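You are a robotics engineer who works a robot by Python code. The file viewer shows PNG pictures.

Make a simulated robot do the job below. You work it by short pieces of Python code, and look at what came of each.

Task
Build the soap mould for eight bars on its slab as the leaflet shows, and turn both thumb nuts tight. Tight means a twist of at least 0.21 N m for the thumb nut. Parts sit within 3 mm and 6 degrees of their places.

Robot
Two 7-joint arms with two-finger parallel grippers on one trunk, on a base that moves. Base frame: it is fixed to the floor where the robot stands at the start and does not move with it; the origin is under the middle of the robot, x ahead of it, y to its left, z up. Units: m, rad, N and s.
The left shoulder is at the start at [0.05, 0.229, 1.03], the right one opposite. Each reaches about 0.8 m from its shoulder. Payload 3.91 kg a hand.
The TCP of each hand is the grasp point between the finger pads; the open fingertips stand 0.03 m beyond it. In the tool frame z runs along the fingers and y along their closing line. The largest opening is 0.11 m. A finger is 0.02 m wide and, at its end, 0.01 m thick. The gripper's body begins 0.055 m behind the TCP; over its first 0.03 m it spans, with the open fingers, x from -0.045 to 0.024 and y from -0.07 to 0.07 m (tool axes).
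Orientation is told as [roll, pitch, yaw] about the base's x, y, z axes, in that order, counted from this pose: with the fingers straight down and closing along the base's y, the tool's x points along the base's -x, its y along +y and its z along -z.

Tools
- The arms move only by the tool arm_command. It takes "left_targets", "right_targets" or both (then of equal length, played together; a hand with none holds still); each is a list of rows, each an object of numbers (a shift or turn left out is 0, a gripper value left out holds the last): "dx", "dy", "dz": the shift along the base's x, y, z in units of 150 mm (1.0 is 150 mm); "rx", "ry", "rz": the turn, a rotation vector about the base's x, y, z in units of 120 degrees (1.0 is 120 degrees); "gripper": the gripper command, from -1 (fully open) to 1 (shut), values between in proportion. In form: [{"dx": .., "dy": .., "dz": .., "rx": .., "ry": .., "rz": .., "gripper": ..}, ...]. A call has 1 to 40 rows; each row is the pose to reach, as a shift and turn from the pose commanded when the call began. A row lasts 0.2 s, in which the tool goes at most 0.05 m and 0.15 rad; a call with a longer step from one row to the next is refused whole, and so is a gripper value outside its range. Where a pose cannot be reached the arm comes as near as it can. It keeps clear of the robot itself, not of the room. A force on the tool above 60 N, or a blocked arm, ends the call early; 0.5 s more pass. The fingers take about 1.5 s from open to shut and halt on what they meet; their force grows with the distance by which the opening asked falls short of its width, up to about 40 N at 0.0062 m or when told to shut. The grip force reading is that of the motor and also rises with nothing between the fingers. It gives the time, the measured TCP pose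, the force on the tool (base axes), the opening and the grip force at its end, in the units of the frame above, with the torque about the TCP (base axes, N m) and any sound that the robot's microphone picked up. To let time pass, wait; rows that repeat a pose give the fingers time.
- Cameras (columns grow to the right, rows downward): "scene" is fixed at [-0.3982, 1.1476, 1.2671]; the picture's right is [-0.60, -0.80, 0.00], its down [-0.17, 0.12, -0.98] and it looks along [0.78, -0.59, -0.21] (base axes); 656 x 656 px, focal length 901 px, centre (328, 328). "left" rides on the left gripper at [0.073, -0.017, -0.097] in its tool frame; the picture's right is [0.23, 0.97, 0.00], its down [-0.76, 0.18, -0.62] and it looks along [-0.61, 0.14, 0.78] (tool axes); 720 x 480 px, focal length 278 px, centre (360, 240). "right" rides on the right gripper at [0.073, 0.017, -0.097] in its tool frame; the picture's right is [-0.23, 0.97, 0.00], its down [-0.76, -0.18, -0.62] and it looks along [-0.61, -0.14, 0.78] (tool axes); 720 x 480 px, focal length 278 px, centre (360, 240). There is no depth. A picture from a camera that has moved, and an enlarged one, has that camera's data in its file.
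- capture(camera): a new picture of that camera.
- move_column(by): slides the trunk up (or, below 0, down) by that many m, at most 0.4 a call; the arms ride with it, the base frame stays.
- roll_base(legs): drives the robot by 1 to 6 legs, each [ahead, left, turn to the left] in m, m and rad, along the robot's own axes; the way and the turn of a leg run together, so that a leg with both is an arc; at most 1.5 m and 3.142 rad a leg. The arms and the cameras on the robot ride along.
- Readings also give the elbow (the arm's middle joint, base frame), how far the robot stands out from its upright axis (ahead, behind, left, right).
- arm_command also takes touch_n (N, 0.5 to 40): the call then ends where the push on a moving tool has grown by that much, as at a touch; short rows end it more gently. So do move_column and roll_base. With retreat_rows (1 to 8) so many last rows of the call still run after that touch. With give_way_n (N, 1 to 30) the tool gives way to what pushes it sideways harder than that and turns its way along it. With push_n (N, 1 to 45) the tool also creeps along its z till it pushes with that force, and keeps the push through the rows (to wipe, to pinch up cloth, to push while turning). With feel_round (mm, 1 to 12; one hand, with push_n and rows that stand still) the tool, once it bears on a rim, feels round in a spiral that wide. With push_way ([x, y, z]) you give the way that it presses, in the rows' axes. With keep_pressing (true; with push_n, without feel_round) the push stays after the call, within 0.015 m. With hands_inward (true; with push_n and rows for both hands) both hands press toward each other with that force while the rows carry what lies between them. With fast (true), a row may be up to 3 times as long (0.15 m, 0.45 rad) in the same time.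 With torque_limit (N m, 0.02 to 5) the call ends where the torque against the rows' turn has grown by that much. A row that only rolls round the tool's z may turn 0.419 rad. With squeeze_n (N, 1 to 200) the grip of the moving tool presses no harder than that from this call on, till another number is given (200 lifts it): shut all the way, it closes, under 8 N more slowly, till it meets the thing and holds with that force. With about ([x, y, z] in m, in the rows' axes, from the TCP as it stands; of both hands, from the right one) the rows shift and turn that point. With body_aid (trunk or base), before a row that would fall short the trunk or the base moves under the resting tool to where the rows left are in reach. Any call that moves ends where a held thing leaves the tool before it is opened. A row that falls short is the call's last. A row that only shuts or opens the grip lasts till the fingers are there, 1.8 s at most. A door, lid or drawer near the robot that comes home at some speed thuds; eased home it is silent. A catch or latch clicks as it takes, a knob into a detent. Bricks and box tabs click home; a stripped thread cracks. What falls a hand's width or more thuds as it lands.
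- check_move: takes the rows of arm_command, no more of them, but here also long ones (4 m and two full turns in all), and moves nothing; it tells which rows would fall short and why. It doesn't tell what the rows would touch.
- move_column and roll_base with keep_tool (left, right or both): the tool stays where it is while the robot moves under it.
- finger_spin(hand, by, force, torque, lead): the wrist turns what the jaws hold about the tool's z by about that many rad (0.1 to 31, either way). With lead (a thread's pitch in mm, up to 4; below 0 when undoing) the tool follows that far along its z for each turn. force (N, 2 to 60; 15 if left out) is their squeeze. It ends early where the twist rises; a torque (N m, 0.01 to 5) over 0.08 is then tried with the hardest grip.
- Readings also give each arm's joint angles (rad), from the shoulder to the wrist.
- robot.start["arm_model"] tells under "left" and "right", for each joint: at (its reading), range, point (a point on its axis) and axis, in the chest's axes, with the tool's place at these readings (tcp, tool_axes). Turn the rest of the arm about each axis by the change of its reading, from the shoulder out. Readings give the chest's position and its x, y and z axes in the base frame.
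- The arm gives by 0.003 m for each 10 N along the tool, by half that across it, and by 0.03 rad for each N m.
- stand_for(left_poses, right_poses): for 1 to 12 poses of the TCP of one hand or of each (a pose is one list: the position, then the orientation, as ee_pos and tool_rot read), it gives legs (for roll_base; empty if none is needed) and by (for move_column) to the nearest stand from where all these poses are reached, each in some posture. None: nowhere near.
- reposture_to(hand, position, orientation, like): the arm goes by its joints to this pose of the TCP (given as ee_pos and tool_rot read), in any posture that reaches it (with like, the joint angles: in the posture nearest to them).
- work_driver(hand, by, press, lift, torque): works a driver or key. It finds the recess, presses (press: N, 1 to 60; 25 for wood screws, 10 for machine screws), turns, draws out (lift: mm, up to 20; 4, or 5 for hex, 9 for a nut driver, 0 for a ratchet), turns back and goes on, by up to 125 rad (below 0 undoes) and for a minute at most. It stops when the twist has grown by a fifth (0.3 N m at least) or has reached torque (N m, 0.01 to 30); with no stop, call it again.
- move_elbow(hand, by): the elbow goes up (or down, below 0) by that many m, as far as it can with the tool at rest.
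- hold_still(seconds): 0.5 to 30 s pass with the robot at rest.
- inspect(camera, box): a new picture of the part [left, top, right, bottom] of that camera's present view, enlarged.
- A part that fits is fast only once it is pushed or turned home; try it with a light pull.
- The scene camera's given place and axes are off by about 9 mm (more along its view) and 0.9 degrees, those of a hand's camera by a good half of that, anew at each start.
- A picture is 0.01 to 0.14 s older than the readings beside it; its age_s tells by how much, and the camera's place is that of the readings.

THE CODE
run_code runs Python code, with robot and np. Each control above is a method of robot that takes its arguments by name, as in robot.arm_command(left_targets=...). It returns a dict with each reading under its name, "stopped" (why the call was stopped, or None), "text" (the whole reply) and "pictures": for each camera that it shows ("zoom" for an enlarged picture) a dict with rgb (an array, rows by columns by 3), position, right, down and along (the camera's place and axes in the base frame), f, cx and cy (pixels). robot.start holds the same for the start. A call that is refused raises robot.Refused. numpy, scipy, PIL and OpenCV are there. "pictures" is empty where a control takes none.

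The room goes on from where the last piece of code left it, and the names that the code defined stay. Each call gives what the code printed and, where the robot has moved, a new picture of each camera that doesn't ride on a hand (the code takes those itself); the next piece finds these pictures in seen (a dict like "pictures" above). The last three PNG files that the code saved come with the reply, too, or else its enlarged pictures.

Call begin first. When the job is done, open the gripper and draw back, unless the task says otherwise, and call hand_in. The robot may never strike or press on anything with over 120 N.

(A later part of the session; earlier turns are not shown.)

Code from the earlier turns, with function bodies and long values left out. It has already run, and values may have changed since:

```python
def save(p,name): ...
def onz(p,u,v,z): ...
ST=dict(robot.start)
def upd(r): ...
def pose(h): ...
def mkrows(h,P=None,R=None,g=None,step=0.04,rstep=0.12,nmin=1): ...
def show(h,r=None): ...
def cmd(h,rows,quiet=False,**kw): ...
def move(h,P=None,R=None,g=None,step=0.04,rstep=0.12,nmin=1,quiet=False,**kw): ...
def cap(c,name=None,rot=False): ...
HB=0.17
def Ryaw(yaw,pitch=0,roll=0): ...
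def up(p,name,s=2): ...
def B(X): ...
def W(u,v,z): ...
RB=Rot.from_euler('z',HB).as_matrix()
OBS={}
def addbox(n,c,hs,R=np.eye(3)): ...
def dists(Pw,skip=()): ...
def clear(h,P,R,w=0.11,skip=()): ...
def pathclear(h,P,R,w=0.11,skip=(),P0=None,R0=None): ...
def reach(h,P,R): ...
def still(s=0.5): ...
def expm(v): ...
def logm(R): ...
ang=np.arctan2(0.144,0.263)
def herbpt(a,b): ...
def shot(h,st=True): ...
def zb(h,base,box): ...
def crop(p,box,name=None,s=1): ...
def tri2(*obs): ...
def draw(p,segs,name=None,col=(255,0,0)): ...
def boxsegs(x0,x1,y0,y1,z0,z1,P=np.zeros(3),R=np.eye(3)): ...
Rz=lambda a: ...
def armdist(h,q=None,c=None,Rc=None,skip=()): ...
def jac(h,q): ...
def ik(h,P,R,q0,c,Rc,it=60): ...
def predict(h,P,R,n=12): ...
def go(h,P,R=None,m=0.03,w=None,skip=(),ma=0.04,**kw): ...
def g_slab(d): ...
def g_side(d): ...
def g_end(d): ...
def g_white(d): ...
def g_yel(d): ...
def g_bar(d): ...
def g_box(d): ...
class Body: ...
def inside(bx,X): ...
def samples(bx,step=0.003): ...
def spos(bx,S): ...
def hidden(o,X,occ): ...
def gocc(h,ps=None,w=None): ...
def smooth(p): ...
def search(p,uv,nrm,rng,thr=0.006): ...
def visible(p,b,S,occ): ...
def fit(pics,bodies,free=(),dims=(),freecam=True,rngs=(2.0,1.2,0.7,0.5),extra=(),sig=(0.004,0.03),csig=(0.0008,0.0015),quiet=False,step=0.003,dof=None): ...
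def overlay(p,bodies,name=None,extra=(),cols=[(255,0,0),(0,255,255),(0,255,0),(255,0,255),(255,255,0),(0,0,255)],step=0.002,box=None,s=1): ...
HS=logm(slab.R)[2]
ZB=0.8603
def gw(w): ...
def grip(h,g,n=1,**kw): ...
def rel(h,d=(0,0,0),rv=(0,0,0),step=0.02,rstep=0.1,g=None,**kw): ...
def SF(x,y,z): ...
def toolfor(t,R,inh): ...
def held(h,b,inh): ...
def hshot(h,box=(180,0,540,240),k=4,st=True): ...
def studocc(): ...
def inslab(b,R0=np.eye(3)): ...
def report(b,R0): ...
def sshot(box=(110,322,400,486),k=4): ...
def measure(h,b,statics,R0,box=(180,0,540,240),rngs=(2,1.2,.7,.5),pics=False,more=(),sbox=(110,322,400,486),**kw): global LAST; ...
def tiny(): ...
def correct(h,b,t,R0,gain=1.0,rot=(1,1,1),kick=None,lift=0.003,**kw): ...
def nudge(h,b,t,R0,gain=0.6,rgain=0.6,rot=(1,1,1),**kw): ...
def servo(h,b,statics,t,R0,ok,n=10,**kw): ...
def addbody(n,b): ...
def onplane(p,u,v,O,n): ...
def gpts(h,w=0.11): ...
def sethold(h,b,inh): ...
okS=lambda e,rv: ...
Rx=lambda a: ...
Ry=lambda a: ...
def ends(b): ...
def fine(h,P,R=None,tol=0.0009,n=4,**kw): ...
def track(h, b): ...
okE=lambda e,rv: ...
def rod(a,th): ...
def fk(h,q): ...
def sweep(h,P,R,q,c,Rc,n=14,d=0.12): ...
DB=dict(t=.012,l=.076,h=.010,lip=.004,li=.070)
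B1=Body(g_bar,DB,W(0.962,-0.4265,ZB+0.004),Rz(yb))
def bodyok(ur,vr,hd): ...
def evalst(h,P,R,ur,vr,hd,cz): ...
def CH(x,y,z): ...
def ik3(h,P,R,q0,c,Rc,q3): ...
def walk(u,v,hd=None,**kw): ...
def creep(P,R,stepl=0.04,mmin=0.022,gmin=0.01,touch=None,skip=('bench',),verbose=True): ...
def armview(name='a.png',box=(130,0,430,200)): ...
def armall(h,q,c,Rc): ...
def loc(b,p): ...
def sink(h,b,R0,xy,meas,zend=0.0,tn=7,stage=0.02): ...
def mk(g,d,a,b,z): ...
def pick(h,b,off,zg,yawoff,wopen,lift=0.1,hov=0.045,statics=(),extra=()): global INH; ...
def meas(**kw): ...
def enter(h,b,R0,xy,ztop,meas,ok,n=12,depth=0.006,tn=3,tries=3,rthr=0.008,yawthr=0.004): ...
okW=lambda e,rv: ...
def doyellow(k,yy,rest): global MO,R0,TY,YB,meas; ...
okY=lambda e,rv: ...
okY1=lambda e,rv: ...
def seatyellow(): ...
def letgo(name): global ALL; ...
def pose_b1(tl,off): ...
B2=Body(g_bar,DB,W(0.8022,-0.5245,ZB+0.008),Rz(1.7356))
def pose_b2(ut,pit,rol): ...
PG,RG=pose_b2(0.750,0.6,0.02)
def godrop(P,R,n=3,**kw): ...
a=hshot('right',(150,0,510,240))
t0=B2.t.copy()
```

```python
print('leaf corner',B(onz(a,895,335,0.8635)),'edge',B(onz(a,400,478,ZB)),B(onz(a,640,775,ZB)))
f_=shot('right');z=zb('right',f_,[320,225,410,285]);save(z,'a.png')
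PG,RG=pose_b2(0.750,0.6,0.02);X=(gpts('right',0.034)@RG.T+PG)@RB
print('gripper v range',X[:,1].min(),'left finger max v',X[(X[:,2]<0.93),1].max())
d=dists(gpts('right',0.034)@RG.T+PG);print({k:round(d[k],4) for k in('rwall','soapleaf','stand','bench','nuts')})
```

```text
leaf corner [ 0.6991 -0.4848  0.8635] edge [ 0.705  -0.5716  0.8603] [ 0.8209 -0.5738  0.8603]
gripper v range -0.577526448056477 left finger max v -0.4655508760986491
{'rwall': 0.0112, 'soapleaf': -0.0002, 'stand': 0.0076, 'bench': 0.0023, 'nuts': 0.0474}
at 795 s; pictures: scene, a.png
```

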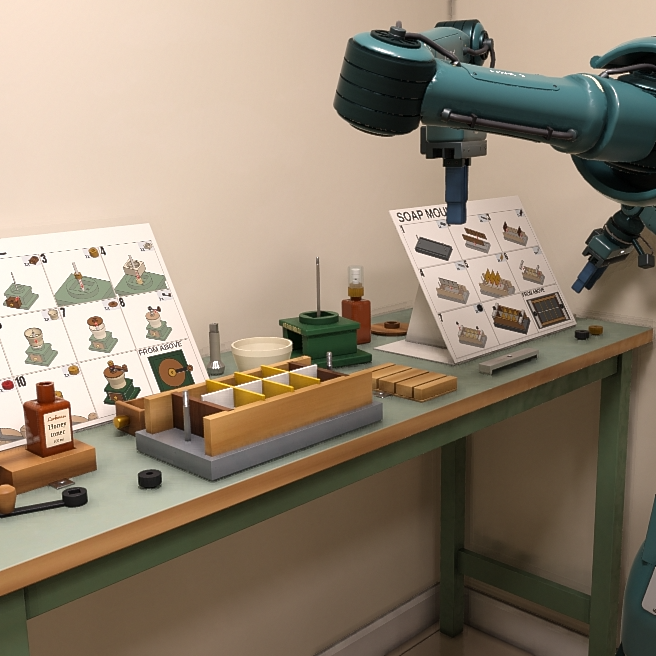

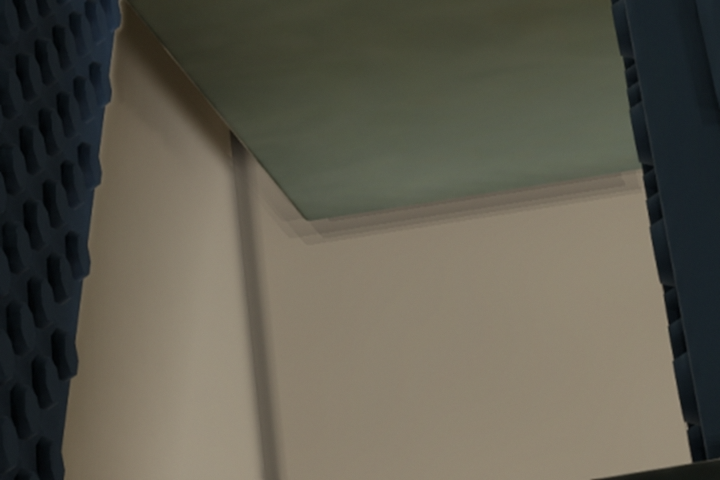

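```python
print('wall',B(onplane(z,255,300,W(1.11,0,0),W(1,0,0))))
addbox('soapleaf',[0.779,-0.275,0.994],[0.004,0.2115,0.152],Rz(-0.0165)@Ry(ang));addbox('stand',[0.80,-0.275,0.862],[0.094,0.2115,0.002],Rz(-0.0165))
PG,RG=pose_b2(0.750,0.6,0.01)
d=dists(gpts('right',0.033)@RG.T+PG);print({k:round(d[k],4) for k in('rwall','soapleaf','stand','bench','nuts')})
r=move('right',PG-RG[:,2]*0.06,RG,step=0.006,touch_n=3)
fine('right',PG-RG[:,2]*0.06,RG,touch_n=3,tol=0.0012)
r=move('right',PG-RG[:,2]*0.025,RG,step=0.005,touch_n=3);print(armdist('right'))
fine('right',PG-RG[:,2]*0.025,RG,touch_n=3,tol=0.0012,n=2)
a=hshot('right',(150,40,510,280));fit([a],[B2],free=[0],freecam=False,dof=[.003,.003,.0003,.001,.001,.02],rngs=(3,2,1,.6));P,R=pose('right');print(R.T@(B2.t+B2.R@np.array([0,0.052,0])-P))
overlay(a,[B2],'a.png',s=0.7);
```

```text
wall [ 1.11   -0.5967  0.8728]
{'rwall': 0.0106, 'soapleaf': 0.0053, 'stand': 0.0105, 'bench': 0.0025, 'nuts': 0.0479}
right t=796.3 p [ 0.7775 -0.3985  0.9435] rpy [-0.014 -0.599  0.174] F [-0.3, -0.4, 0.9] T [0.02, 0.02, 0.0] w 0.0334 gf 0.1 stop: None
fine right [0.9 0.7 0.2] mm
right t=800.0 p [ 0.7972 -0.3931  0.9164] rpy [-0.008 -0.602  0.17 ] F [-0.5, -0.5, -0.2] T [-0.02, -0.03, 0.01] w 0.0334 gf 0.0 stop: None
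(0.023, 'wrist', 'rwall')
fine right [-0.2  0.2  0.2] mm
fit n=120 inl=0.87 {0: [120]}
 body 0 moved [ 0.1  0.3 -0.6 -0.1 -0.   2.1] sd [0.08 0.36 0.2  0.93 0.99 1.22]
[ 0.002  -0.0005  0.0561]
at 802 s; pictures: scene, a.png
```

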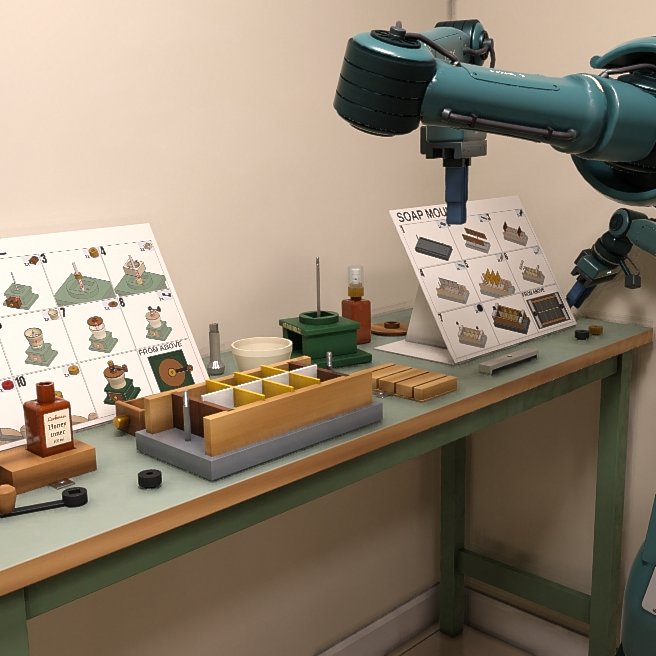

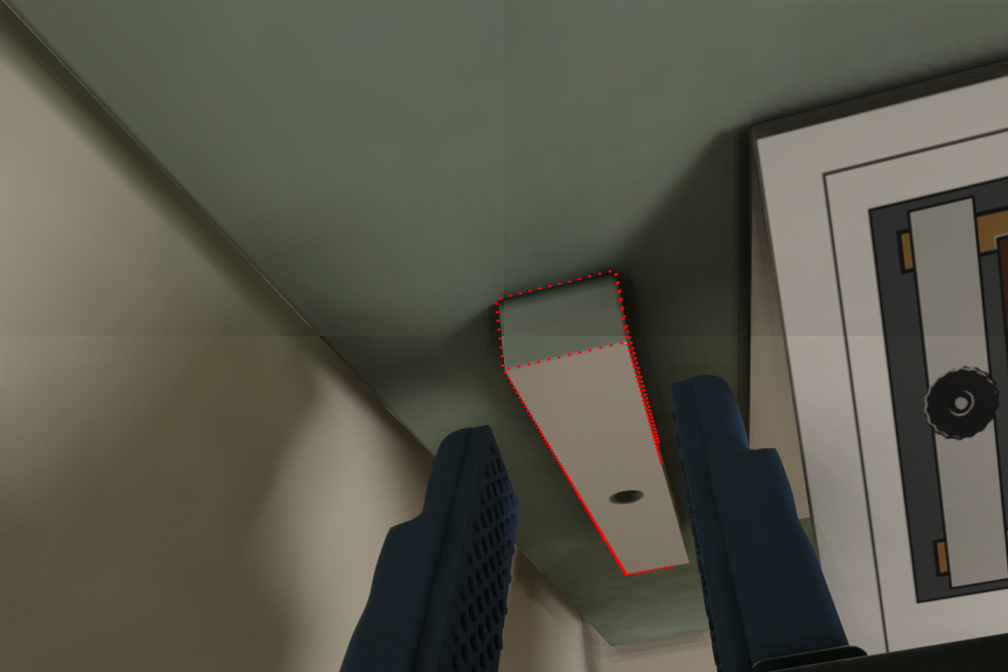

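```python
still()
show('right')
print(PG,RG)
import inspect as _i
r=robot.capture(camera='right')
from PIL import Image
Image.fromarray(r['pictures']['right']['rgb']).save('r.png')
```

```text
right t=802.5 p [ 0.7968 -0.3931  0.915 ] rpy [-0.008 -0.602  0.17 ] F [-0.2, 0.0, -0.1] T [0.0, 0.01, -0.03] w 0.0334 gf 0.1 stop: None
[ 0.8109 -0.3912  0.8942] [[-0.8133 -0.1632  0.5584]
 [-0.1403  0.9865  0.084 ]
 [-0.5646 -0.01   -0.8253]]
at 803 s; pictures: scene, r.png
```

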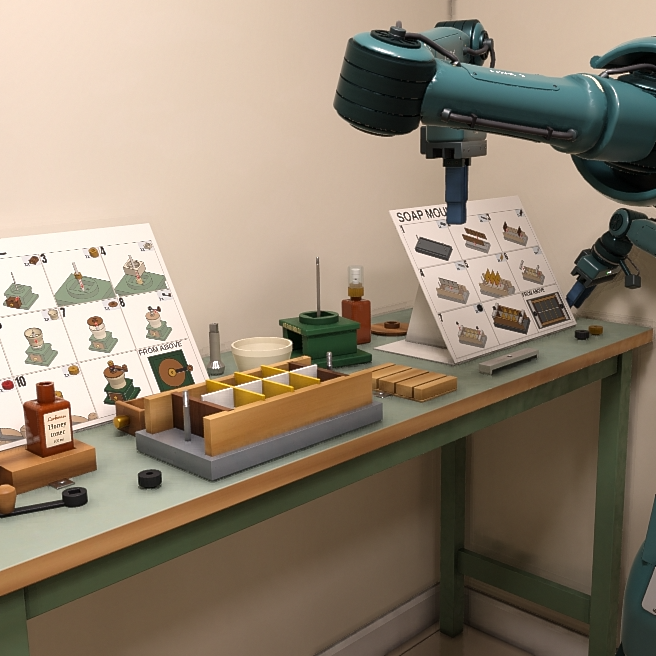

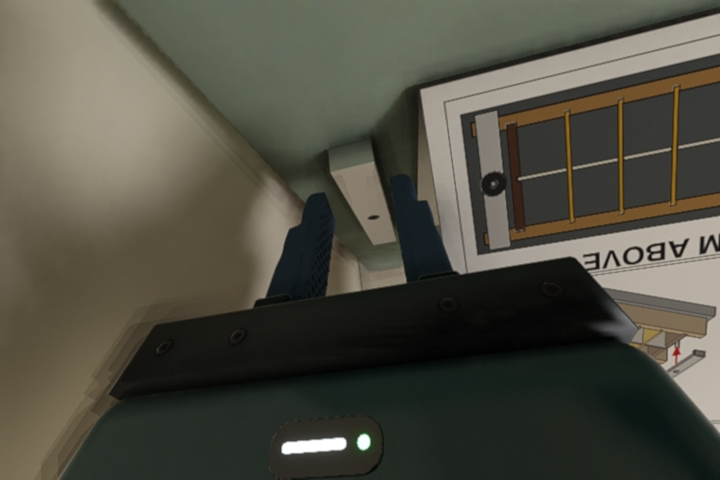

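```python
r=move('right',PG,RG,step=0.005,touch_n=3);still();show('right')
print(B(pose('right')[0]-PG)*1000, logm(pose('right')[1]@RG.T))
a=hshot('right',(200,60,560,300));overlay(a,[B2],'b.png',s=1)
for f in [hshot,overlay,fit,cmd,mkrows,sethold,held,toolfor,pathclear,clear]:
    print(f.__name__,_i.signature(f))
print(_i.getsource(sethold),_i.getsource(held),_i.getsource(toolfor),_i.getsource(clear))
print(OBS.keys())
```

```text
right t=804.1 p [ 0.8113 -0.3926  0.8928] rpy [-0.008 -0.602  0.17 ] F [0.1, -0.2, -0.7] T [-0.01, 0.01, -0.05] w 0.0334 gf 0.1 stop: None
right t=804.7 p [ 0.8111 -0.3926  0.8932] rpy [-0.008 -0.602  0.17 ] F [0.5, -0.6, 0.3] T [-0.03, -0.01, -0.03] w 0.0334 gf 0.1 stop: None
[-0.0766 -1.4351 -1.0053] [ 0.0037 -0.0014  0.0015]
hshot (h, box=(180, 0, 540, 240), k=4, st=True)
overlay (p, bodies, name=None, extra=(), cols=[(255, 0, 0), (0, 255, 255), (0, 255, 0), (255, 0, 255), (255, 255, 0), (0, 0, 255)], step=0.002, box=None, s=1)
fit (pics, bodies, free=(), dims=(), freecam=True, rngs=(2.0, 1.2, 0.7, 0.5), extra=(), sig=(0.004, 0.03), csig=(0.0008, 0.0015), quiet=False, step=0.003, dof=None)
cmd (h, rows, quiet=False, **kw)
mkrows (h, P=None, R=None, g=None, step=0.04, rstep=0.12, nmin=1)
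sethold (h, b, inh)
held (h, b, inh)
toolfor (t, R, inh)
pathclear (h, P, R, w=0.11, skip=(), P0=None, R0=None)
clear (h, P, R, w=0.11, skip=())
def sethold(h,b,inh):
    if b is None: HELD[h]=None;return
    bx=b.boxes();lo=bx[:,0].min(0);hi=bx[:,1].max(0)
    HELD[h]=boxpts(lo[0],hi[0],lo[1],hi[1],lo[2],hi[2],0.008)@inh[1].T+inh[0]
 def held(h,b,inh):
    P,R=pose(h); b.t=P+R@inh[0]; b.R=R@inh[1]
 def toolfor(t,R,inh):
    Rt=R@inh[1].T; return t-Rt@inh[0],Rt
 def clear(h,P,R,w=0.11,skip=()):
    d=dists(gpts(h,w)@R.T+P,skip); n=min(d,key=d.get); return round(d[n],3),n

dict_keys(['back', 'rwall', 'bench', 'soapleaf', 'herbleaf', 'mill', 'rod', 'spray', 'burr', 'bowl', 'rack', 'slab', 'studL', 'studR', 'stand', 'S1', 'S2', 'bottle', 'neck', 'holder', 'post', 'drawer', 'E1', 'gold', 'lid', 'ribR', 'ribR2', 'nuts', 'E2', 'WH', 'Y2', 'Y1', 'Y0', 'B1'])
at 805 s; pictures: scene, b.png
```

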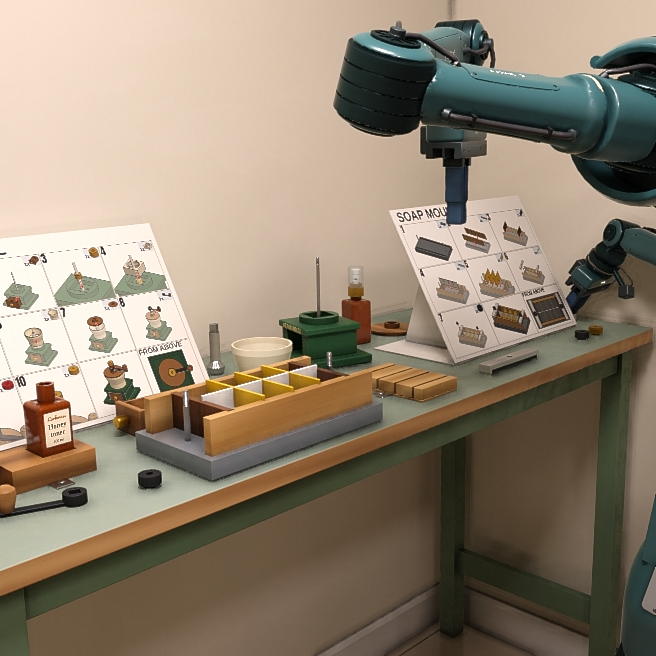

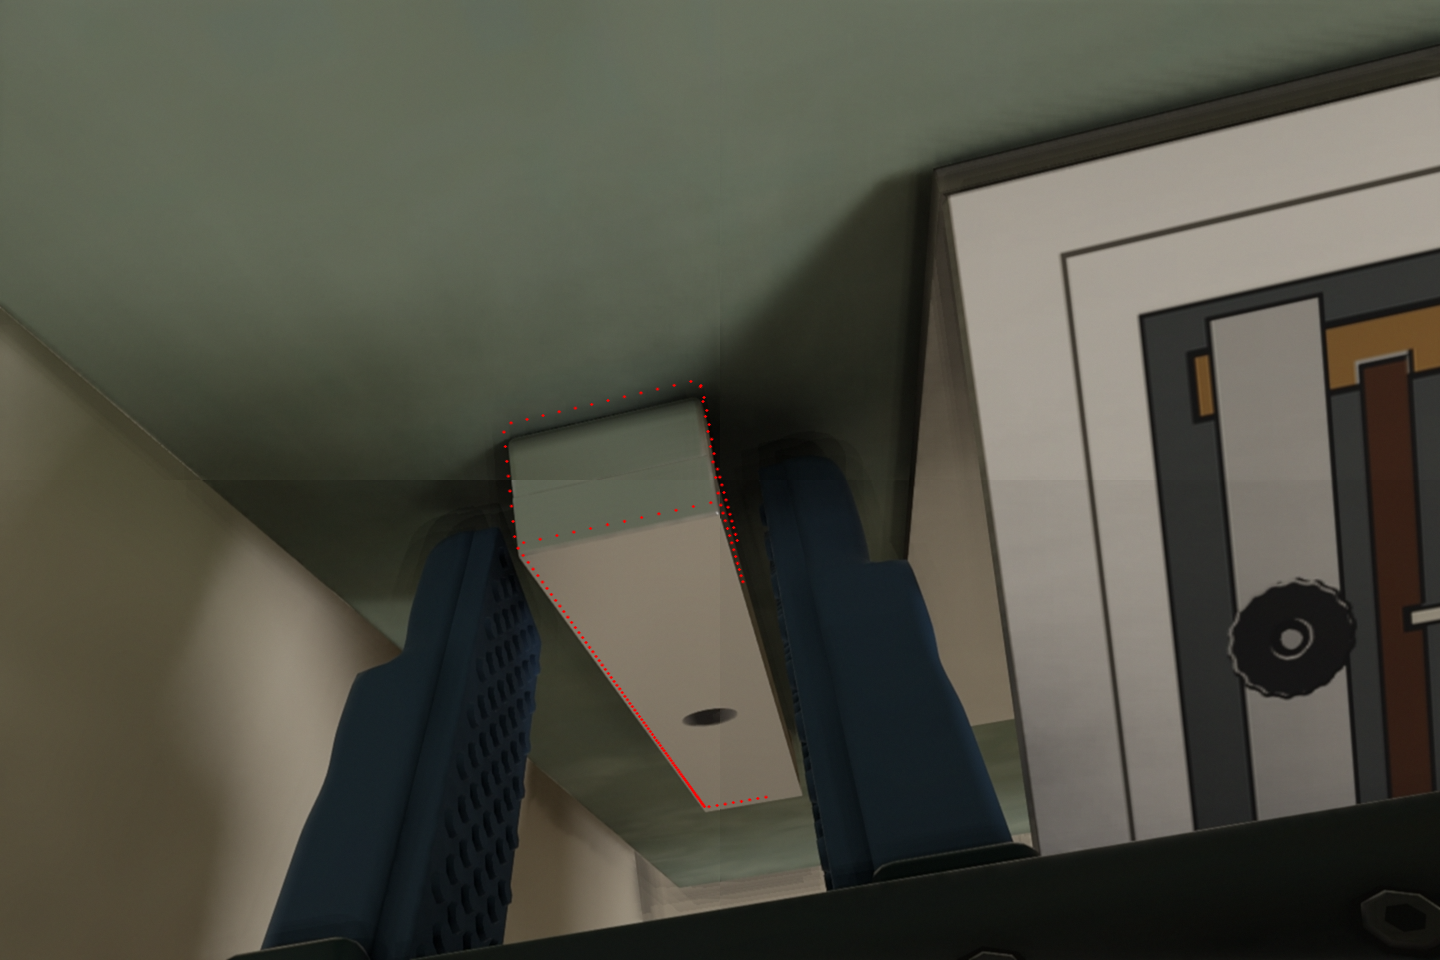

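```python
grip('right',1,n=2);still();show('right')
a=hshot('right',(200,60,560,300))
fit([a],[B2],free=[0],freecam=False,dof=[.002,.002,.0003,.001,.001,.01],quiet=True)
print(B(B2.t),logm(B2.R))
P,R=pose('right');INH=(R.T@(B2.t-P),R.T@B2.R);print(INH)
r=rel('right',W(-0.006,0,0.006)-W(0,0,0),step=0.002,touch_n=6);still();show('right')
held('right',B2,INH)
a=hshot('right',(200,60,560,300));overlay(a,[B2],'b.png',s=0.7)
```

```text
right t=805.9 p [ 0.8113 -0.3923  0.8931] rpy [-0.008 -0.602  0.17 ] F [0.2, 1.1, 0.4] T [-0.02, -0.02, 0.04] w 0.0233 gf 39.8 stop: None
right t=806.4 p [ 0.8112 -0.3925  0.8931] rpy [-0.008 -0.602  0.17 ] F [-0.4, 0.4, 0.5] T [0.03, 0.05, -0.01] w 0.0233 gf 40.5 stop: None
[ 0.803  -0.5241  0.8679] [-0.0003 -0.0003  1.7358]
(array([-0.0433,  0.0005,  0.0604]), array([[-0.0041,  0.8244, -0.5659],
       [ 1.    ,  0.0005, -0.0065],
       [-0.0051, -0.566 , -0.8244]]))
right t=808.4 p [ 0.8042 -0.3932  0.8994] rpy [-0.01  -0.6    0.169] F [-0.3, 0.4, -0.5] T [-0.02, 0.08, -0.02] w 0.0233 gf 40.5 stop: None
right t=808.9 p [ 0.8041 -0.3932  0.8991] rpy [-0.01  -0.6    0.169] F [0.1, 0.2, -1.2] T [0.0, 0.04, 0.01] w 0.0233 gf 39.8 stop: None
at 809 s; pictures: scene, b.png
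```

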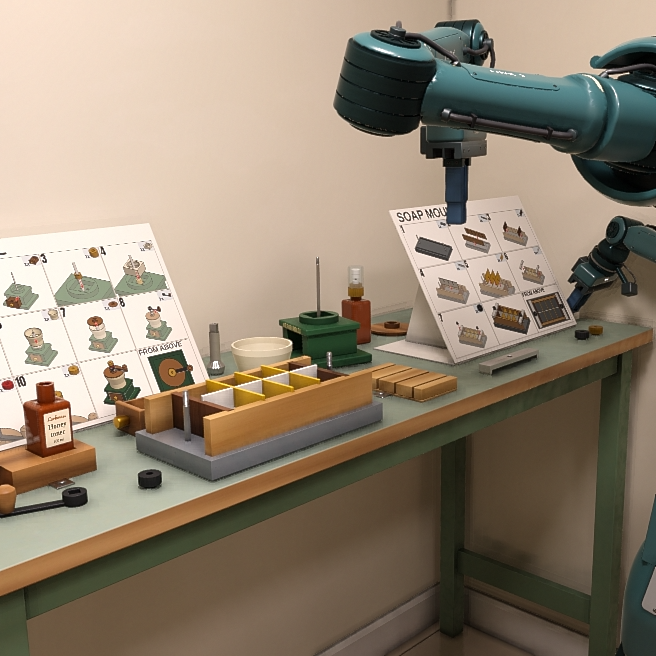

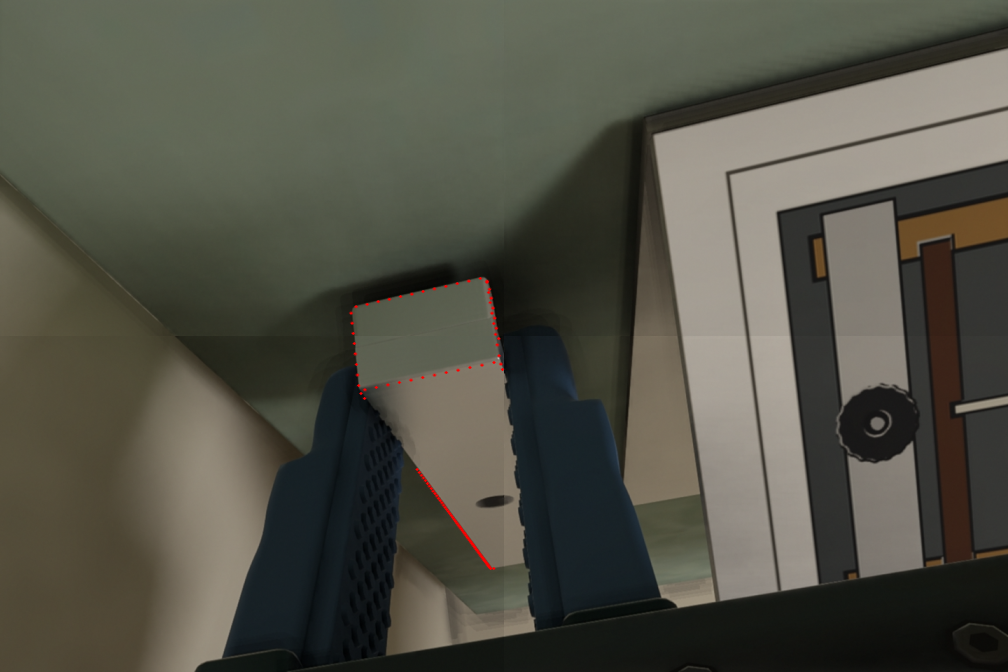

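```python
sethold('right',B2,INH)
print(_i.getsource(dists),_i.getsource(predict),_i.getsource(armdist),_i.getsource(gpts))
for k in ['soapleaf','stand','nuts','rwall','ribR','ribR2','B1','rack']:
    print(k,OBS[k])
P,R=pose('right');print(B(P),clear('right',P,R,0.024))
for d in [(-0.03,0,0.02),(-0.06,0,0.04),(-0.1,0,0.05),(-0.15,0,0.06),(-0.15,0.05,0.08)]:
    Pn=P+W(*d)-W(0,0,0)
    print(d,{k:round(v,3) for k,v in dists(gpts('right',0.024)@R.T+Pn,()).items() if v<0.08},predict('right',Pn,R)[:2],reach('right',Pn,R)[:100])
```

```text
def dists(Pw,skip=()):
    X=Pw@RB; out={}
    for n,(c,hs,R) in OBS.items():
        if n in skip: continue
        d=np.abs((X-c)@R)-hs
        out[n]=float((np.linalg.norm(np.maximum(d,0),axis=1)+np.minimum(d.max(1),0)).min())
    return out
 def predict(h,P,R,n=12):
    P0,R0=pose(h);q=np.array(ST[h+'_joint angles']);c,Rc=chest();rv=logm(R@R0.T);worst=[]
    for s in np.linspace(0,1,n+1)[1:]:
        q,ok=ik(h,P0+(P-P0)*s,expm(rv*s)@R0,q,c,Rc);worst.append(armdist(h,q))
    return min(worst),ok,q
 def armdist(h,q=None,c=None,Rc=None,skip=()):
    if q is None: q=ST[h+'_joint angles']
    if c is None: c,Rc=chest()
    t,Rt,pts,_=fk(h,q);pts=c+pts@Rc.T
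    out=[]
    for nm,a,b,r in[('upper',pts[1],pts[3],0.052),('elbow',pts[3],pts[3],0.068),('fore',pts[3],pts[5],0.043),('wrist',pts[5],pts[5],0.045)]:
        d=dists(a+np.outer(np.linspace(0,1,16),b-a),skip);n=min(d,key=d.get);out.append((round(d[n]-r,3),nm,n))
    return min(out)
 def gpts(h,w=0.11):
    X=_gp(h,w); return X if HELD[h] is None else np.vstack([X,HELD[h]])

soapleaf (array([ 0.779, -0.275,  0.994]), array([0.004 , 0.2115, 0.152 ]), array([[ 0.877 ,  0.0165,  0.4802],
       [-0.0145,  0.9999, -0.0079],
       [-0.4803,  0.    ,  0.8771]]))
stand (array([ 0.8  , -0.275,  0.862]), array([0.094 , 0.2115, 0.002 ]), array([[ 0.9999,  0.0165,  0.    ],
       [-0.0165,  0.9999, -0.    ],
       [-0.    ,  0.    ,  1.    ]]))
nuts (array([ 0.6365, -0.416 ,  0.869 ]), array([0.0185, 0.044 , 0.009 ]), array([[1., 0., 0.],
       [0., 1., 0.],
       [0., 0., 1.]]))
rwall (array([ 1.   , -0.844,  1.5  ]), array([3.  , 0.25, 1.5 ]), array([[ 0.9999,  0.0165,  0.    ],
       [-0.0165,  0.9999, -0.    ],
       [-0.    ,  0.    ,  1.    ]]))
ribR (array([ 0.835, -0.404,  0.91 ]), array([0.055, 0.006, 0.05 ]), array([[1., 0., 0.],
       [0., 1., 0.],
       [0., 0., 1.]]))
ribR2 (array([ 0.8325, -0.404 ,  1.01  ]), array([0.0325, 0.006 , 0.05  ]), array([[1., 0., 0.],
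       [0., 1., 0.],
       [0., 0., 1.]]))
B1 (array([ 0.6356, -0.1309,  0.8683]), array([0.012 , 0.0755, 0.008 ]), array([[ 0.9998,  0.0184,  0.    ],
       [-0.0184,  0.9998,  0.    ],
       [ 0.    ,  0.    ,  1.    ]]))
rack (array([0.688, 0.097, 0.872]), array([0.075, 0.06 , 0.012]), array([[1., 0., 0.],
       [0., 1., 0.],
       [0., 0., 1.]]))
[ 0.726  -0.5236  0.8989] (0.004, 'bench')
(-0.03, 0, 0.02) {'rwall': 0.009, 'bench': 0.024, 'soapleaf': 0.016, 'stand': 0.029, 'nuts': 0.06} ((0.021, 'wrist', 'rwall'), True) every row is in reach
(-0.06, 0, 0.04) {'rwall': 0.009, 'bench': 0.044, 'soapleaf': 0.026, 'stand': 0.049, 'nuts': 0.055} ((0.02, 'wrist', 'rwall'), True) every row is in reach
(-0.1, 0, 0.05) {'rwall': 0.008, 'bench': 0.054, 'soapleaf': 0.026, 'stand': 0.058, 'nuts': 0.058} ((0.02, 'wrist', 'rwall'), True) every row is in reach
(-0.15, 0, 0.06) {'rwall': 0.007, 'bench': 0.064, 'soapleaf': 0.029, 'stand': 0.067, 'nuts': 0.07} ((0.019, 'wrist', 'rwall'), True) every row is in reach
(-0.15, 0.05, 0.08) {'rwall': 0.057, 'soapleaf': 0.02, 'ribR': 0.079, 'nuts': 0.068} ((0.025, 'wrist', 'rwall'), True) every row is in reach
at 809 s; pictures: scene
```

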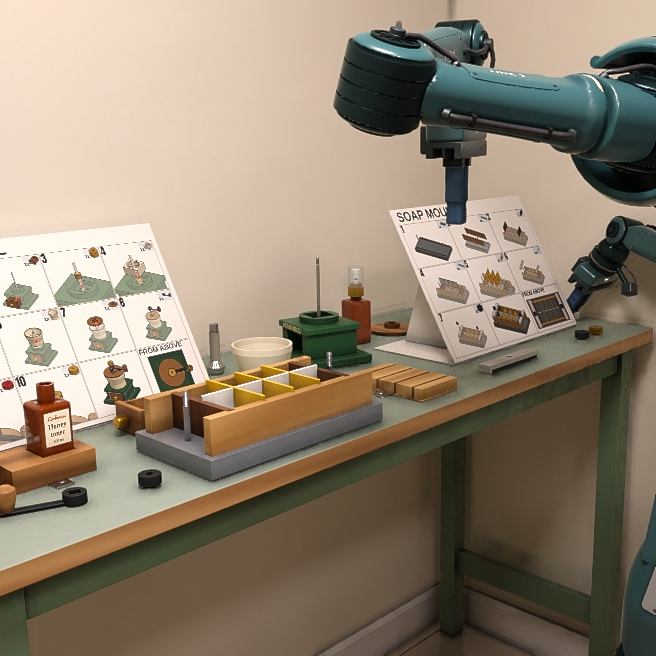

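```python
def dW(*d): return W(*d)-W(0,0,0)
for d in [(-0.03,0.002,0.02),(-0.04,0.008,0.02),(-0.05,0.012,0.02)]:
    r=rel('right',dW(*d),step=0.005,touch_n=4);still()
    P,R=pose('right');print(B(P),clear('right',P,R,0.024),armdist('right'),ST['right_joint angles'])
    if r['stopped']: break
held('right',B2,INH)
a=hshot('right',(200,60,560,300));overlay(a,[B2],'b.png',s=0.7)
```

```text
right t=811.4 p [ 0.7746 -0.3958  0.919 ] rpy [-0.01  -0.6    0.167] F [-0.1, 0.2, -1.0] T [-0.01, 0.08, -0.01] w 0.0233 gf 40.4 stop: None
[ 0.6964 -0.5213  0.9186] (0.011, 'rwall') (0.022, 'wrist', 'rwall') [0.286, 0.447, 0.435, 1.4, 0.545, -1.316, -0.494]
right t=814.3 p [ 0.7328 -0.3939  0.938 ] rpy [-0.01  -0.6    0.169] F [-0.3, 0.1, -0.1] T [0.01, 0.1, 0.03] w 0.0233 gf 40.0 stop: None
[ 0.6558 -0.5122  0.9378] (0.015, 'soapleaf') (0.031, 'wrist', 'rwall') [0.157, 0.438, 0.503, 1.613, 0.581, -1.414, -0.45]
right t=817.6 p [ 0.6825 -0.3895  0.9609] rpy [-0.01  -0.6    0.169] F [0.2, 0.1, -1.4] T [-0.02, 0.06, 0.02] w 0.0233 gf 39.9 stop: None
[ 0.6071 -0.4993  0.9607] (0.002, 'soapleaf') (0.041, 'wrist', 'rwall') [0.016, 0.421, 0.597, 1.833, 0.634, -1.511, -0.415]
at 819 s; pictures: scene, b.png
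```

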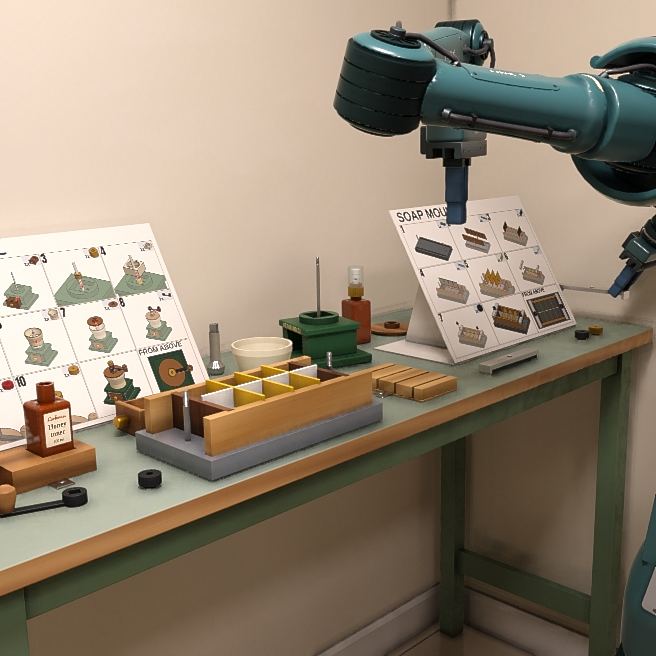

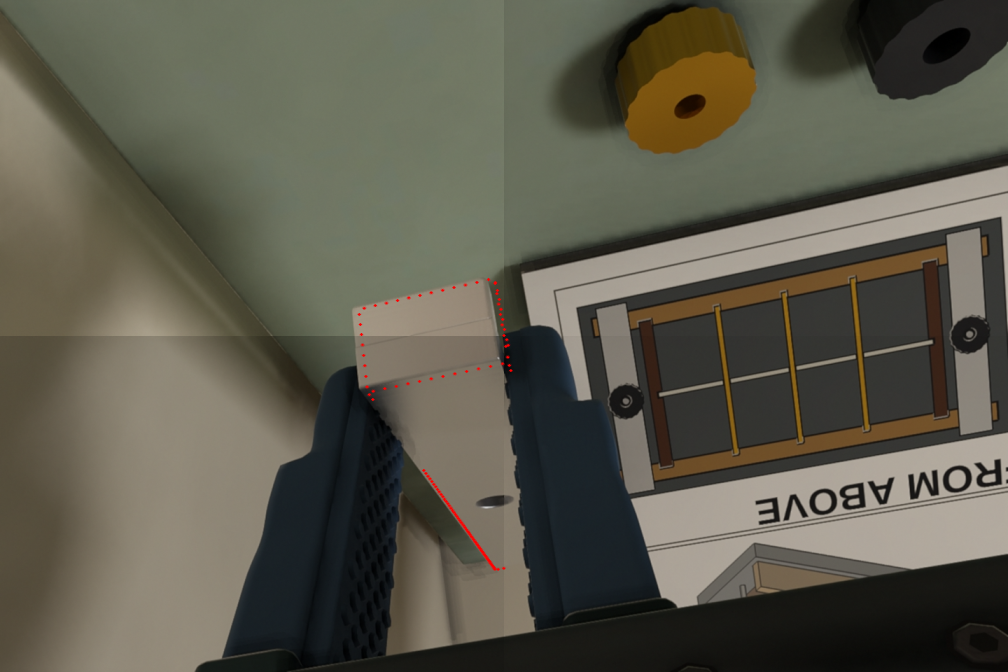

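```python
r=rel('right',dW(-0.045,-0.003,0.025),step=0.005,touch_n=4);still()
P,R=pose('right');print(B(P),clear('right',P,R,0.024),armdist('right'),ST['right_joint angles'])
held('right',B2,INH);print(B(B2.t),logm(B2.R))
for yaw in [1.1,1.3,np.pi/2,-1.1,-1.3,-np.pi/2]:
    Rb=Rz(HB+np.pi/2+yaw);t=W(0.640,-0.29,ZB+0.008)
    Pt,Rt=toolfor(t,Rb,INH)
    print(round(yaw,2),B(Pt),{k:round(v,3) for k,v in dists(gpts('right',0.04)@Rt.T+Pt,()).items() if v<0.04},predict('right',Pt,Rt),reach('right',Pt,Rt)[:200])
```

```text
right t=821.4 p [ 0.639  -0.402   0.9846] rpy [-0.01  -0.6    0.169] F [1.0, -0.1, -0.7] T [-0.01, 0.04, 0.04] w 0.0233 gf 40.2 stop: None
[ 0.5621 -0.5043  0.9843] (0.026, 'rwall') (0.038, 'wrist', 'rwall') [-0.077, 0.408, 0.723, 1.977, 0.703, -1.609, -0.426]
[ 0.6319 -0.5044  0.9589] [-0.0003  0.0026  1.7337]
1.1 [ 0.6086 -0.3524  0.8936] {'bench': -0.001, 'soapleaf': 0.018, 'stand': 0.022, 'nuts': 0.004, 'B1': 0.02} ((0.041, 'wrist', 'rwall'), True, array([ 0.0486,  0.4779,  0.2505,  1.6465,  1.038 , -1.6109, -1.2313])) every row is in reach
1.3 [ 0.6217 -0.3574  0.8936] {'bench': -0.001, 'soapleaf': 0.032, 'stand': 0.035, 'nuts': 0.005, 'B1': 0.008} ((0.038, 'wrist', 'rwall'), True, array([ 0.167 ,  0.5331,  0.1658,  1.4961,  1.0981, -1.6782, -1.4142])) every row is in reach
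1.57 [ 0.6404 -0.3599  0.8936] {'bench': -0.001, 'soapleaf': 0.03, 'stand': 0.034, 'nuts': 0.007, 'B1': 0.008} ((0.032, 'wrist', 'rwall'), True, array([ 0.3527,  0.5717,  0.0201,  1.2782,  1.1313, -1.7676, -1.6696])) every row is in reach
-1.1 [ 0.608  -0.2279  0.8936] {'bench': -0.001, 'soapleaf': 0.016, 'stand': 0.02, 'nuts': 0.013, 'B1': 0.007} ((0.071, 'wrist', 'rwall'), True, array([ 0.0148, -0.3714, -0.0485,  1.8451, -0.8957, -1.5266,  0.958 ])) every row is in reach
-1.3 [ 0.621  -0.2228  0.8936] {'bench': -0.001, 'soapleaf': 0.029, 'stand': 0.033, 'nuts': 0.006, 'B1': 0.007} ((0.073, 'wrist', 'rwall'), True, array([ 0.1256, -0.3714, -0.044 ,  1.7116, -0.9517, -1.6365,  1.1685])) every row is in reach
-1.57 [ 0.6396 -0.2201  0.8936] {'bench': -0.001, 'soapleaf': 0.033, 'stand': 0.037, 'nuts': 0.007, 'B1': 0.008} ((0.075, 'wrist', 'rwall'), True, array([ 0.2877, -0.3714,  0.0051,  1.5118, -0.9825, -1.7649,  1.4334])) every row is in reach
at 822 s; pictures: scene
```

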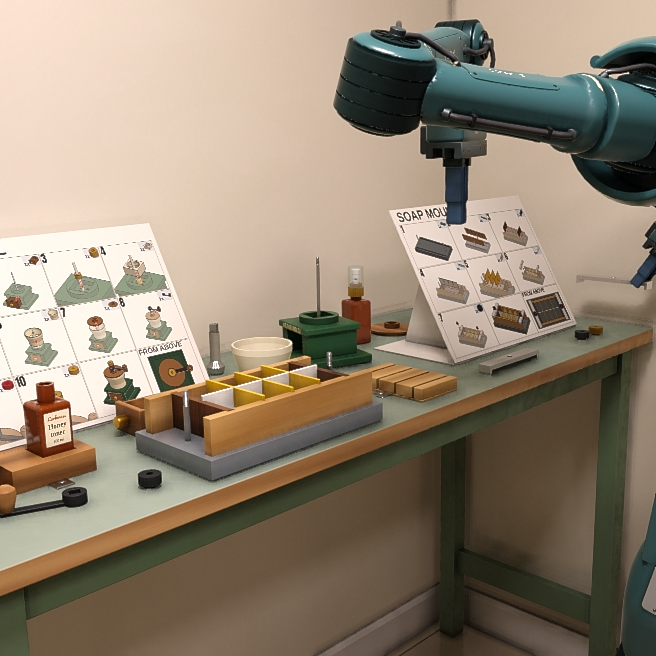

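```python
print(B(B1.t),logm(B1.R),B1.boxes())
show('left')
RGl=Ryaw(logm(B1.R)[2]+np.pi/2);PGl=B1.t+B1.R@np.array([0,0.02,0.0315])
ob1=OBS.pop('B1')
for z in (0.2,0.12,0.0):
    print(reach('left',PGl+[0,0,z],RGl)[:200],predict('left',PGl+[0,0,z],RGl),pathclear('left',PGl+[0,0,z],RGl,0.04))
```

```text
[ 0.6356 -0.1309  0.8683] [0.     0.     0.1516] [[[-0.012  -0.0755  0.    ]
  [ 0.012   0.0755  0.008 ]]

 [[-0.012  -0.0755 -0.008 ]
  [ 0.012  -0.0704  0.    ]]

 [[-0.012   0.0704 -0.008 ]
  [ 0.012   0.0755  0.    ]]]
left t=821.9 p [0.4458 0.3114 1.1773] rpy [-0.003  0.     0.485] F [0.3, -0.3, 0.7] T [-0.03, 0.01, 0.01] w 0.0036 gf 0.1 stop: None
every row is in reach ((0.224, 'wrist', 'soapleaf'), True, array([ 1.7172, -0.0819, -1.7002,  1.2738, -1.3893,  1.4797, -0.2328])) (0.133, 'soapleaf')
every row is in reach ((0.182, 'wrist', 'soapleaf'), True, array([ 1.5478, -0.0916, -1.7468,  1.2537, -1.5382,  1.3984, -0.2263])) (0.095, 'soapleaf')
every row is in reach ((0.125, 'wrist', 'soapleaf'), True, array([ 1.2837, -0.1443, -1.8021,  1.0721, -1.7389,  1.2741, -0.2961])) (0.009, 'bench')
at 822 s; pictures: scene
```

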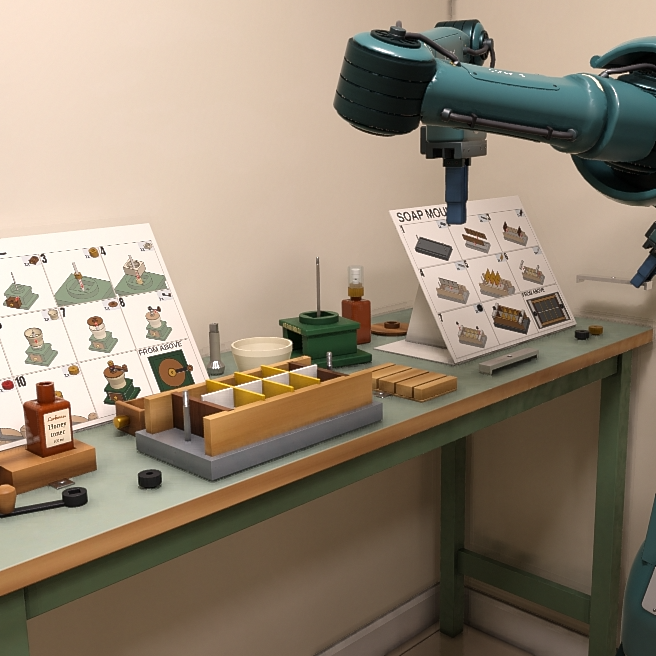

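```python
INH2=INH
go('left',PGl+[0,0,0.22],RGl,g=gw(0.045));still()
ok=pick('left',B1,0.02,0.0318,np.pi/2,0.045,lift=0.12);print(ok)
INH1=INH;still();held('left',B1,INH1);print(INH1)
a=hshot('left',(180,60,540,300));overlay(a,[B1],'c.png',s=0.7)
```

```text
left t=824.7 p [ 0.6438 -0.0007  1.121 ] rpy [0.003 0.001 1.721] F [1.0, 0.2, -0.1] T [0.01, 0.03, 0.02] w 0.045 gf 0.0 stop: None
   B [ 0.6344 -0.1096  1.121 ] arm (0.237, 'wrist', 'soapleaf') q [1.756, -0.077, -1.677, 1.274, -1.356, 1.511, -0.236]
seen shift [-0.5 -1.  -0.2]
fine left [ 0.8 -0.5  0.8] mm
left t=832.9 p [ 0.6447 -0.0029  0.8988] rpy [0.003 0.001 1.722] F [1.2, -0.2, -1.0] T [0.01, 0.01, -0.02] w 0.045 gf 0.1 stop: None
fine left [0.5 0.4 0.6] mm
left t=836.4 p [ 0.6455 -0.0027  0.9005] rpy [0.002 0.004 1.726] F [0.5, 0.3, 0.5] T [-0.07, 0.0, 0.04] w 0.023 gf 39.9 stop: None
left t=836.9 p [ 0.6455 -0.0027  0.9005] rpy [0.002 0.004 1.726] F [0.1, -0.1, 0.2] T [-0.02, -0.03, 0.03] w 0.023 gf 40.1 stop: None
in tool [0.0199 0.0003 0.0325]
left t=838.9 p [ 0.6465 -0.0012  0.9309] rpy [0.002 0.002 1.726] F [-0.3, -0.4, 0.4] T [0.01, -0.01, -0.01] w 0.023 gf 40.0 stop: None
left t=840.3 p [ 0.6448 -0.001   1.019 ] rpy [0.002 0.002 1.726] F [-0.3, -0.3, 0.2] T [0.02, -0.01, -0.01] w 0.023 gf 39.5 stop: None
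True
(array([0.0199, 0.    , 0.0325]), array([[ 0., -1.,  0.],
       [-1., -0.,  0.],
       [-0., -0., -1.]]))
at 841 s; pictures: scene, b.png, c.png
```

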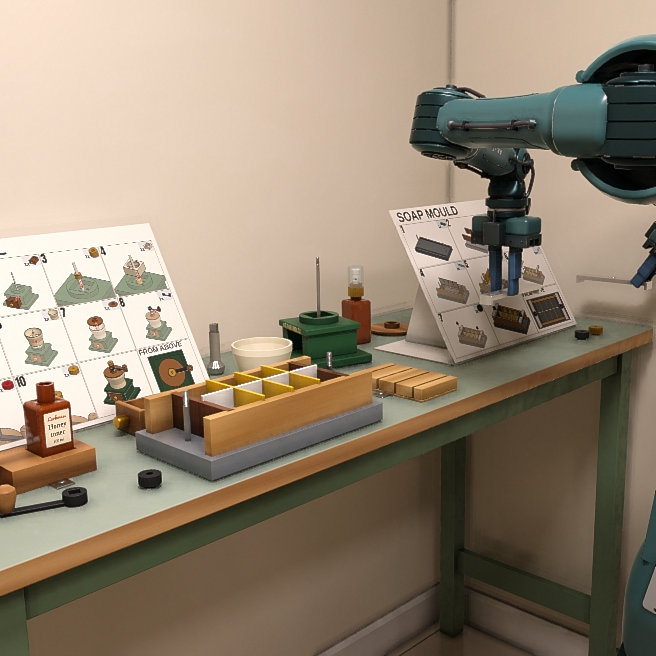

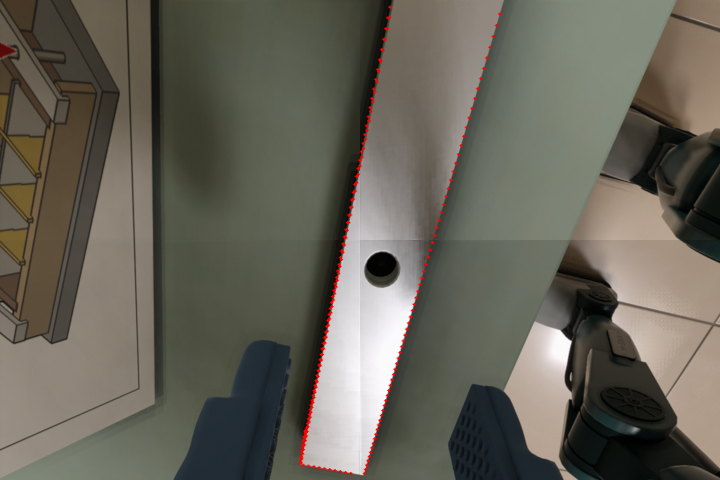

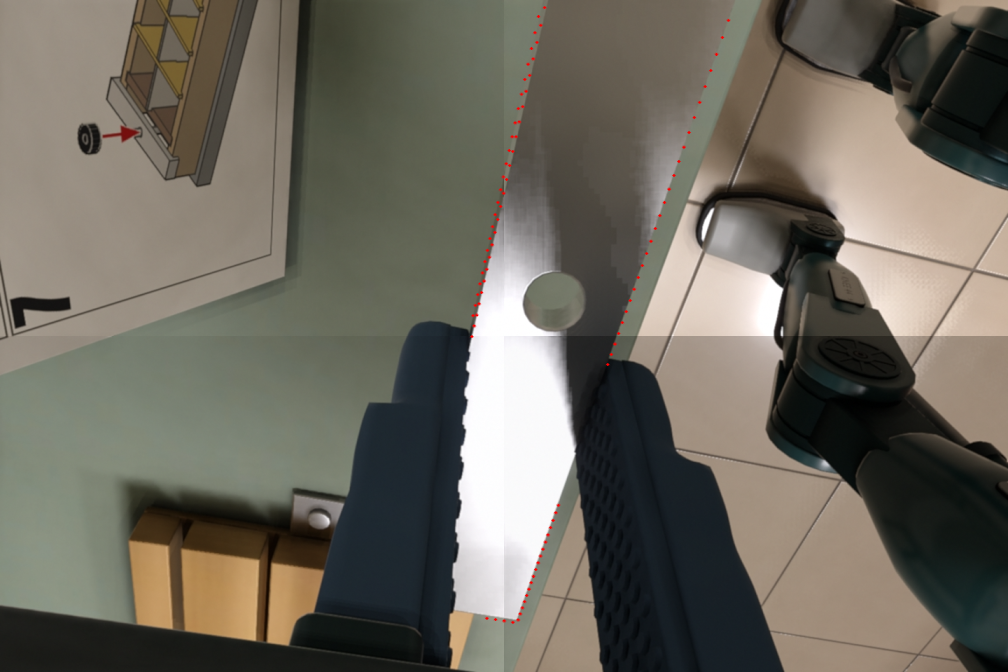

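```python
go('left',W(0.53,0.22,1.16),Ryaw(HS+0.6));still()
P,R=pose('right')
Rb=Rz(HS);t=W(0.632,-0.16,ZB+0.008)
held('right',B2,INH2);print(logm(B2.R))
Rb=Rz(HS+np.pi)
Pt,Rt=toolfor(t,Rb,INH2);print(B(Pt),logm(Rt@R.T))
Pm=W(0.53,-0.40,1.0);Rm=Rz(0.7)@R
go('right',Pm,Rm,m=0.02,ma=0.03,step=0.02);still()
go('right',Pt+[0,0,0.07],Rt,m=0.02,step=0.02);still()
held('right',B2,INH2)
a=hshot('right',(200,60,560,300));overlay(a,[B2],'b.png',s=0.7)
```

```text
left t=843.8 p [0.4862 0.3031 1.1624] rpy [-0.003  0.002  0.749] F [0.6, 0.4, -0.7] T [0.02, 0.02, 0.0] w 0.023 gf 40.0 stop: None
   B [0.5305 0.2165 1.1624] arm (0.38, 'elbow', 'S2') q [1.936, 1.089, -1.665, 2.279, -1.293, 1.632, -1.353]
[-0.0003  0.0026  1.7337]
[ 0.6312 -0.2299  0.8936] [0.0025 0.0005 1.5612]
right t=846.1 p [ 0.5882 -0.3033  1.0003] rpy [-0.02  -0.602  0.868] F [-0.2, 0.4, -0.4] T [-0.05, 0.0, 0.03] w 0.0233 gf 39.8 stop: None
   B [ 0.5284 -0.3984  1.0003] arm (0.074, 'wrist', 'rwall') q [-0.248, 0.525, 0.644, 2.129, 1.143, -1.702, -0.757]
right t=849.3 p [ 0.6614 -0.1218  0.9655] rpy [-0.003 -0.597  1.73 ] F [-0.3, 0.0, -0.9] T [-0.05, -0.02, -0.03] w 0.0233 gf 39.7 stop: None
   B [ 0.6313 -0.2319  0.9655] arm (0.124, 'elbow', 'rwall') q [0.358, 0.553, -0.185, 1.709, 1.215, -1.745, -1.168]
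at 850 s; pictures: scene, b.png
```

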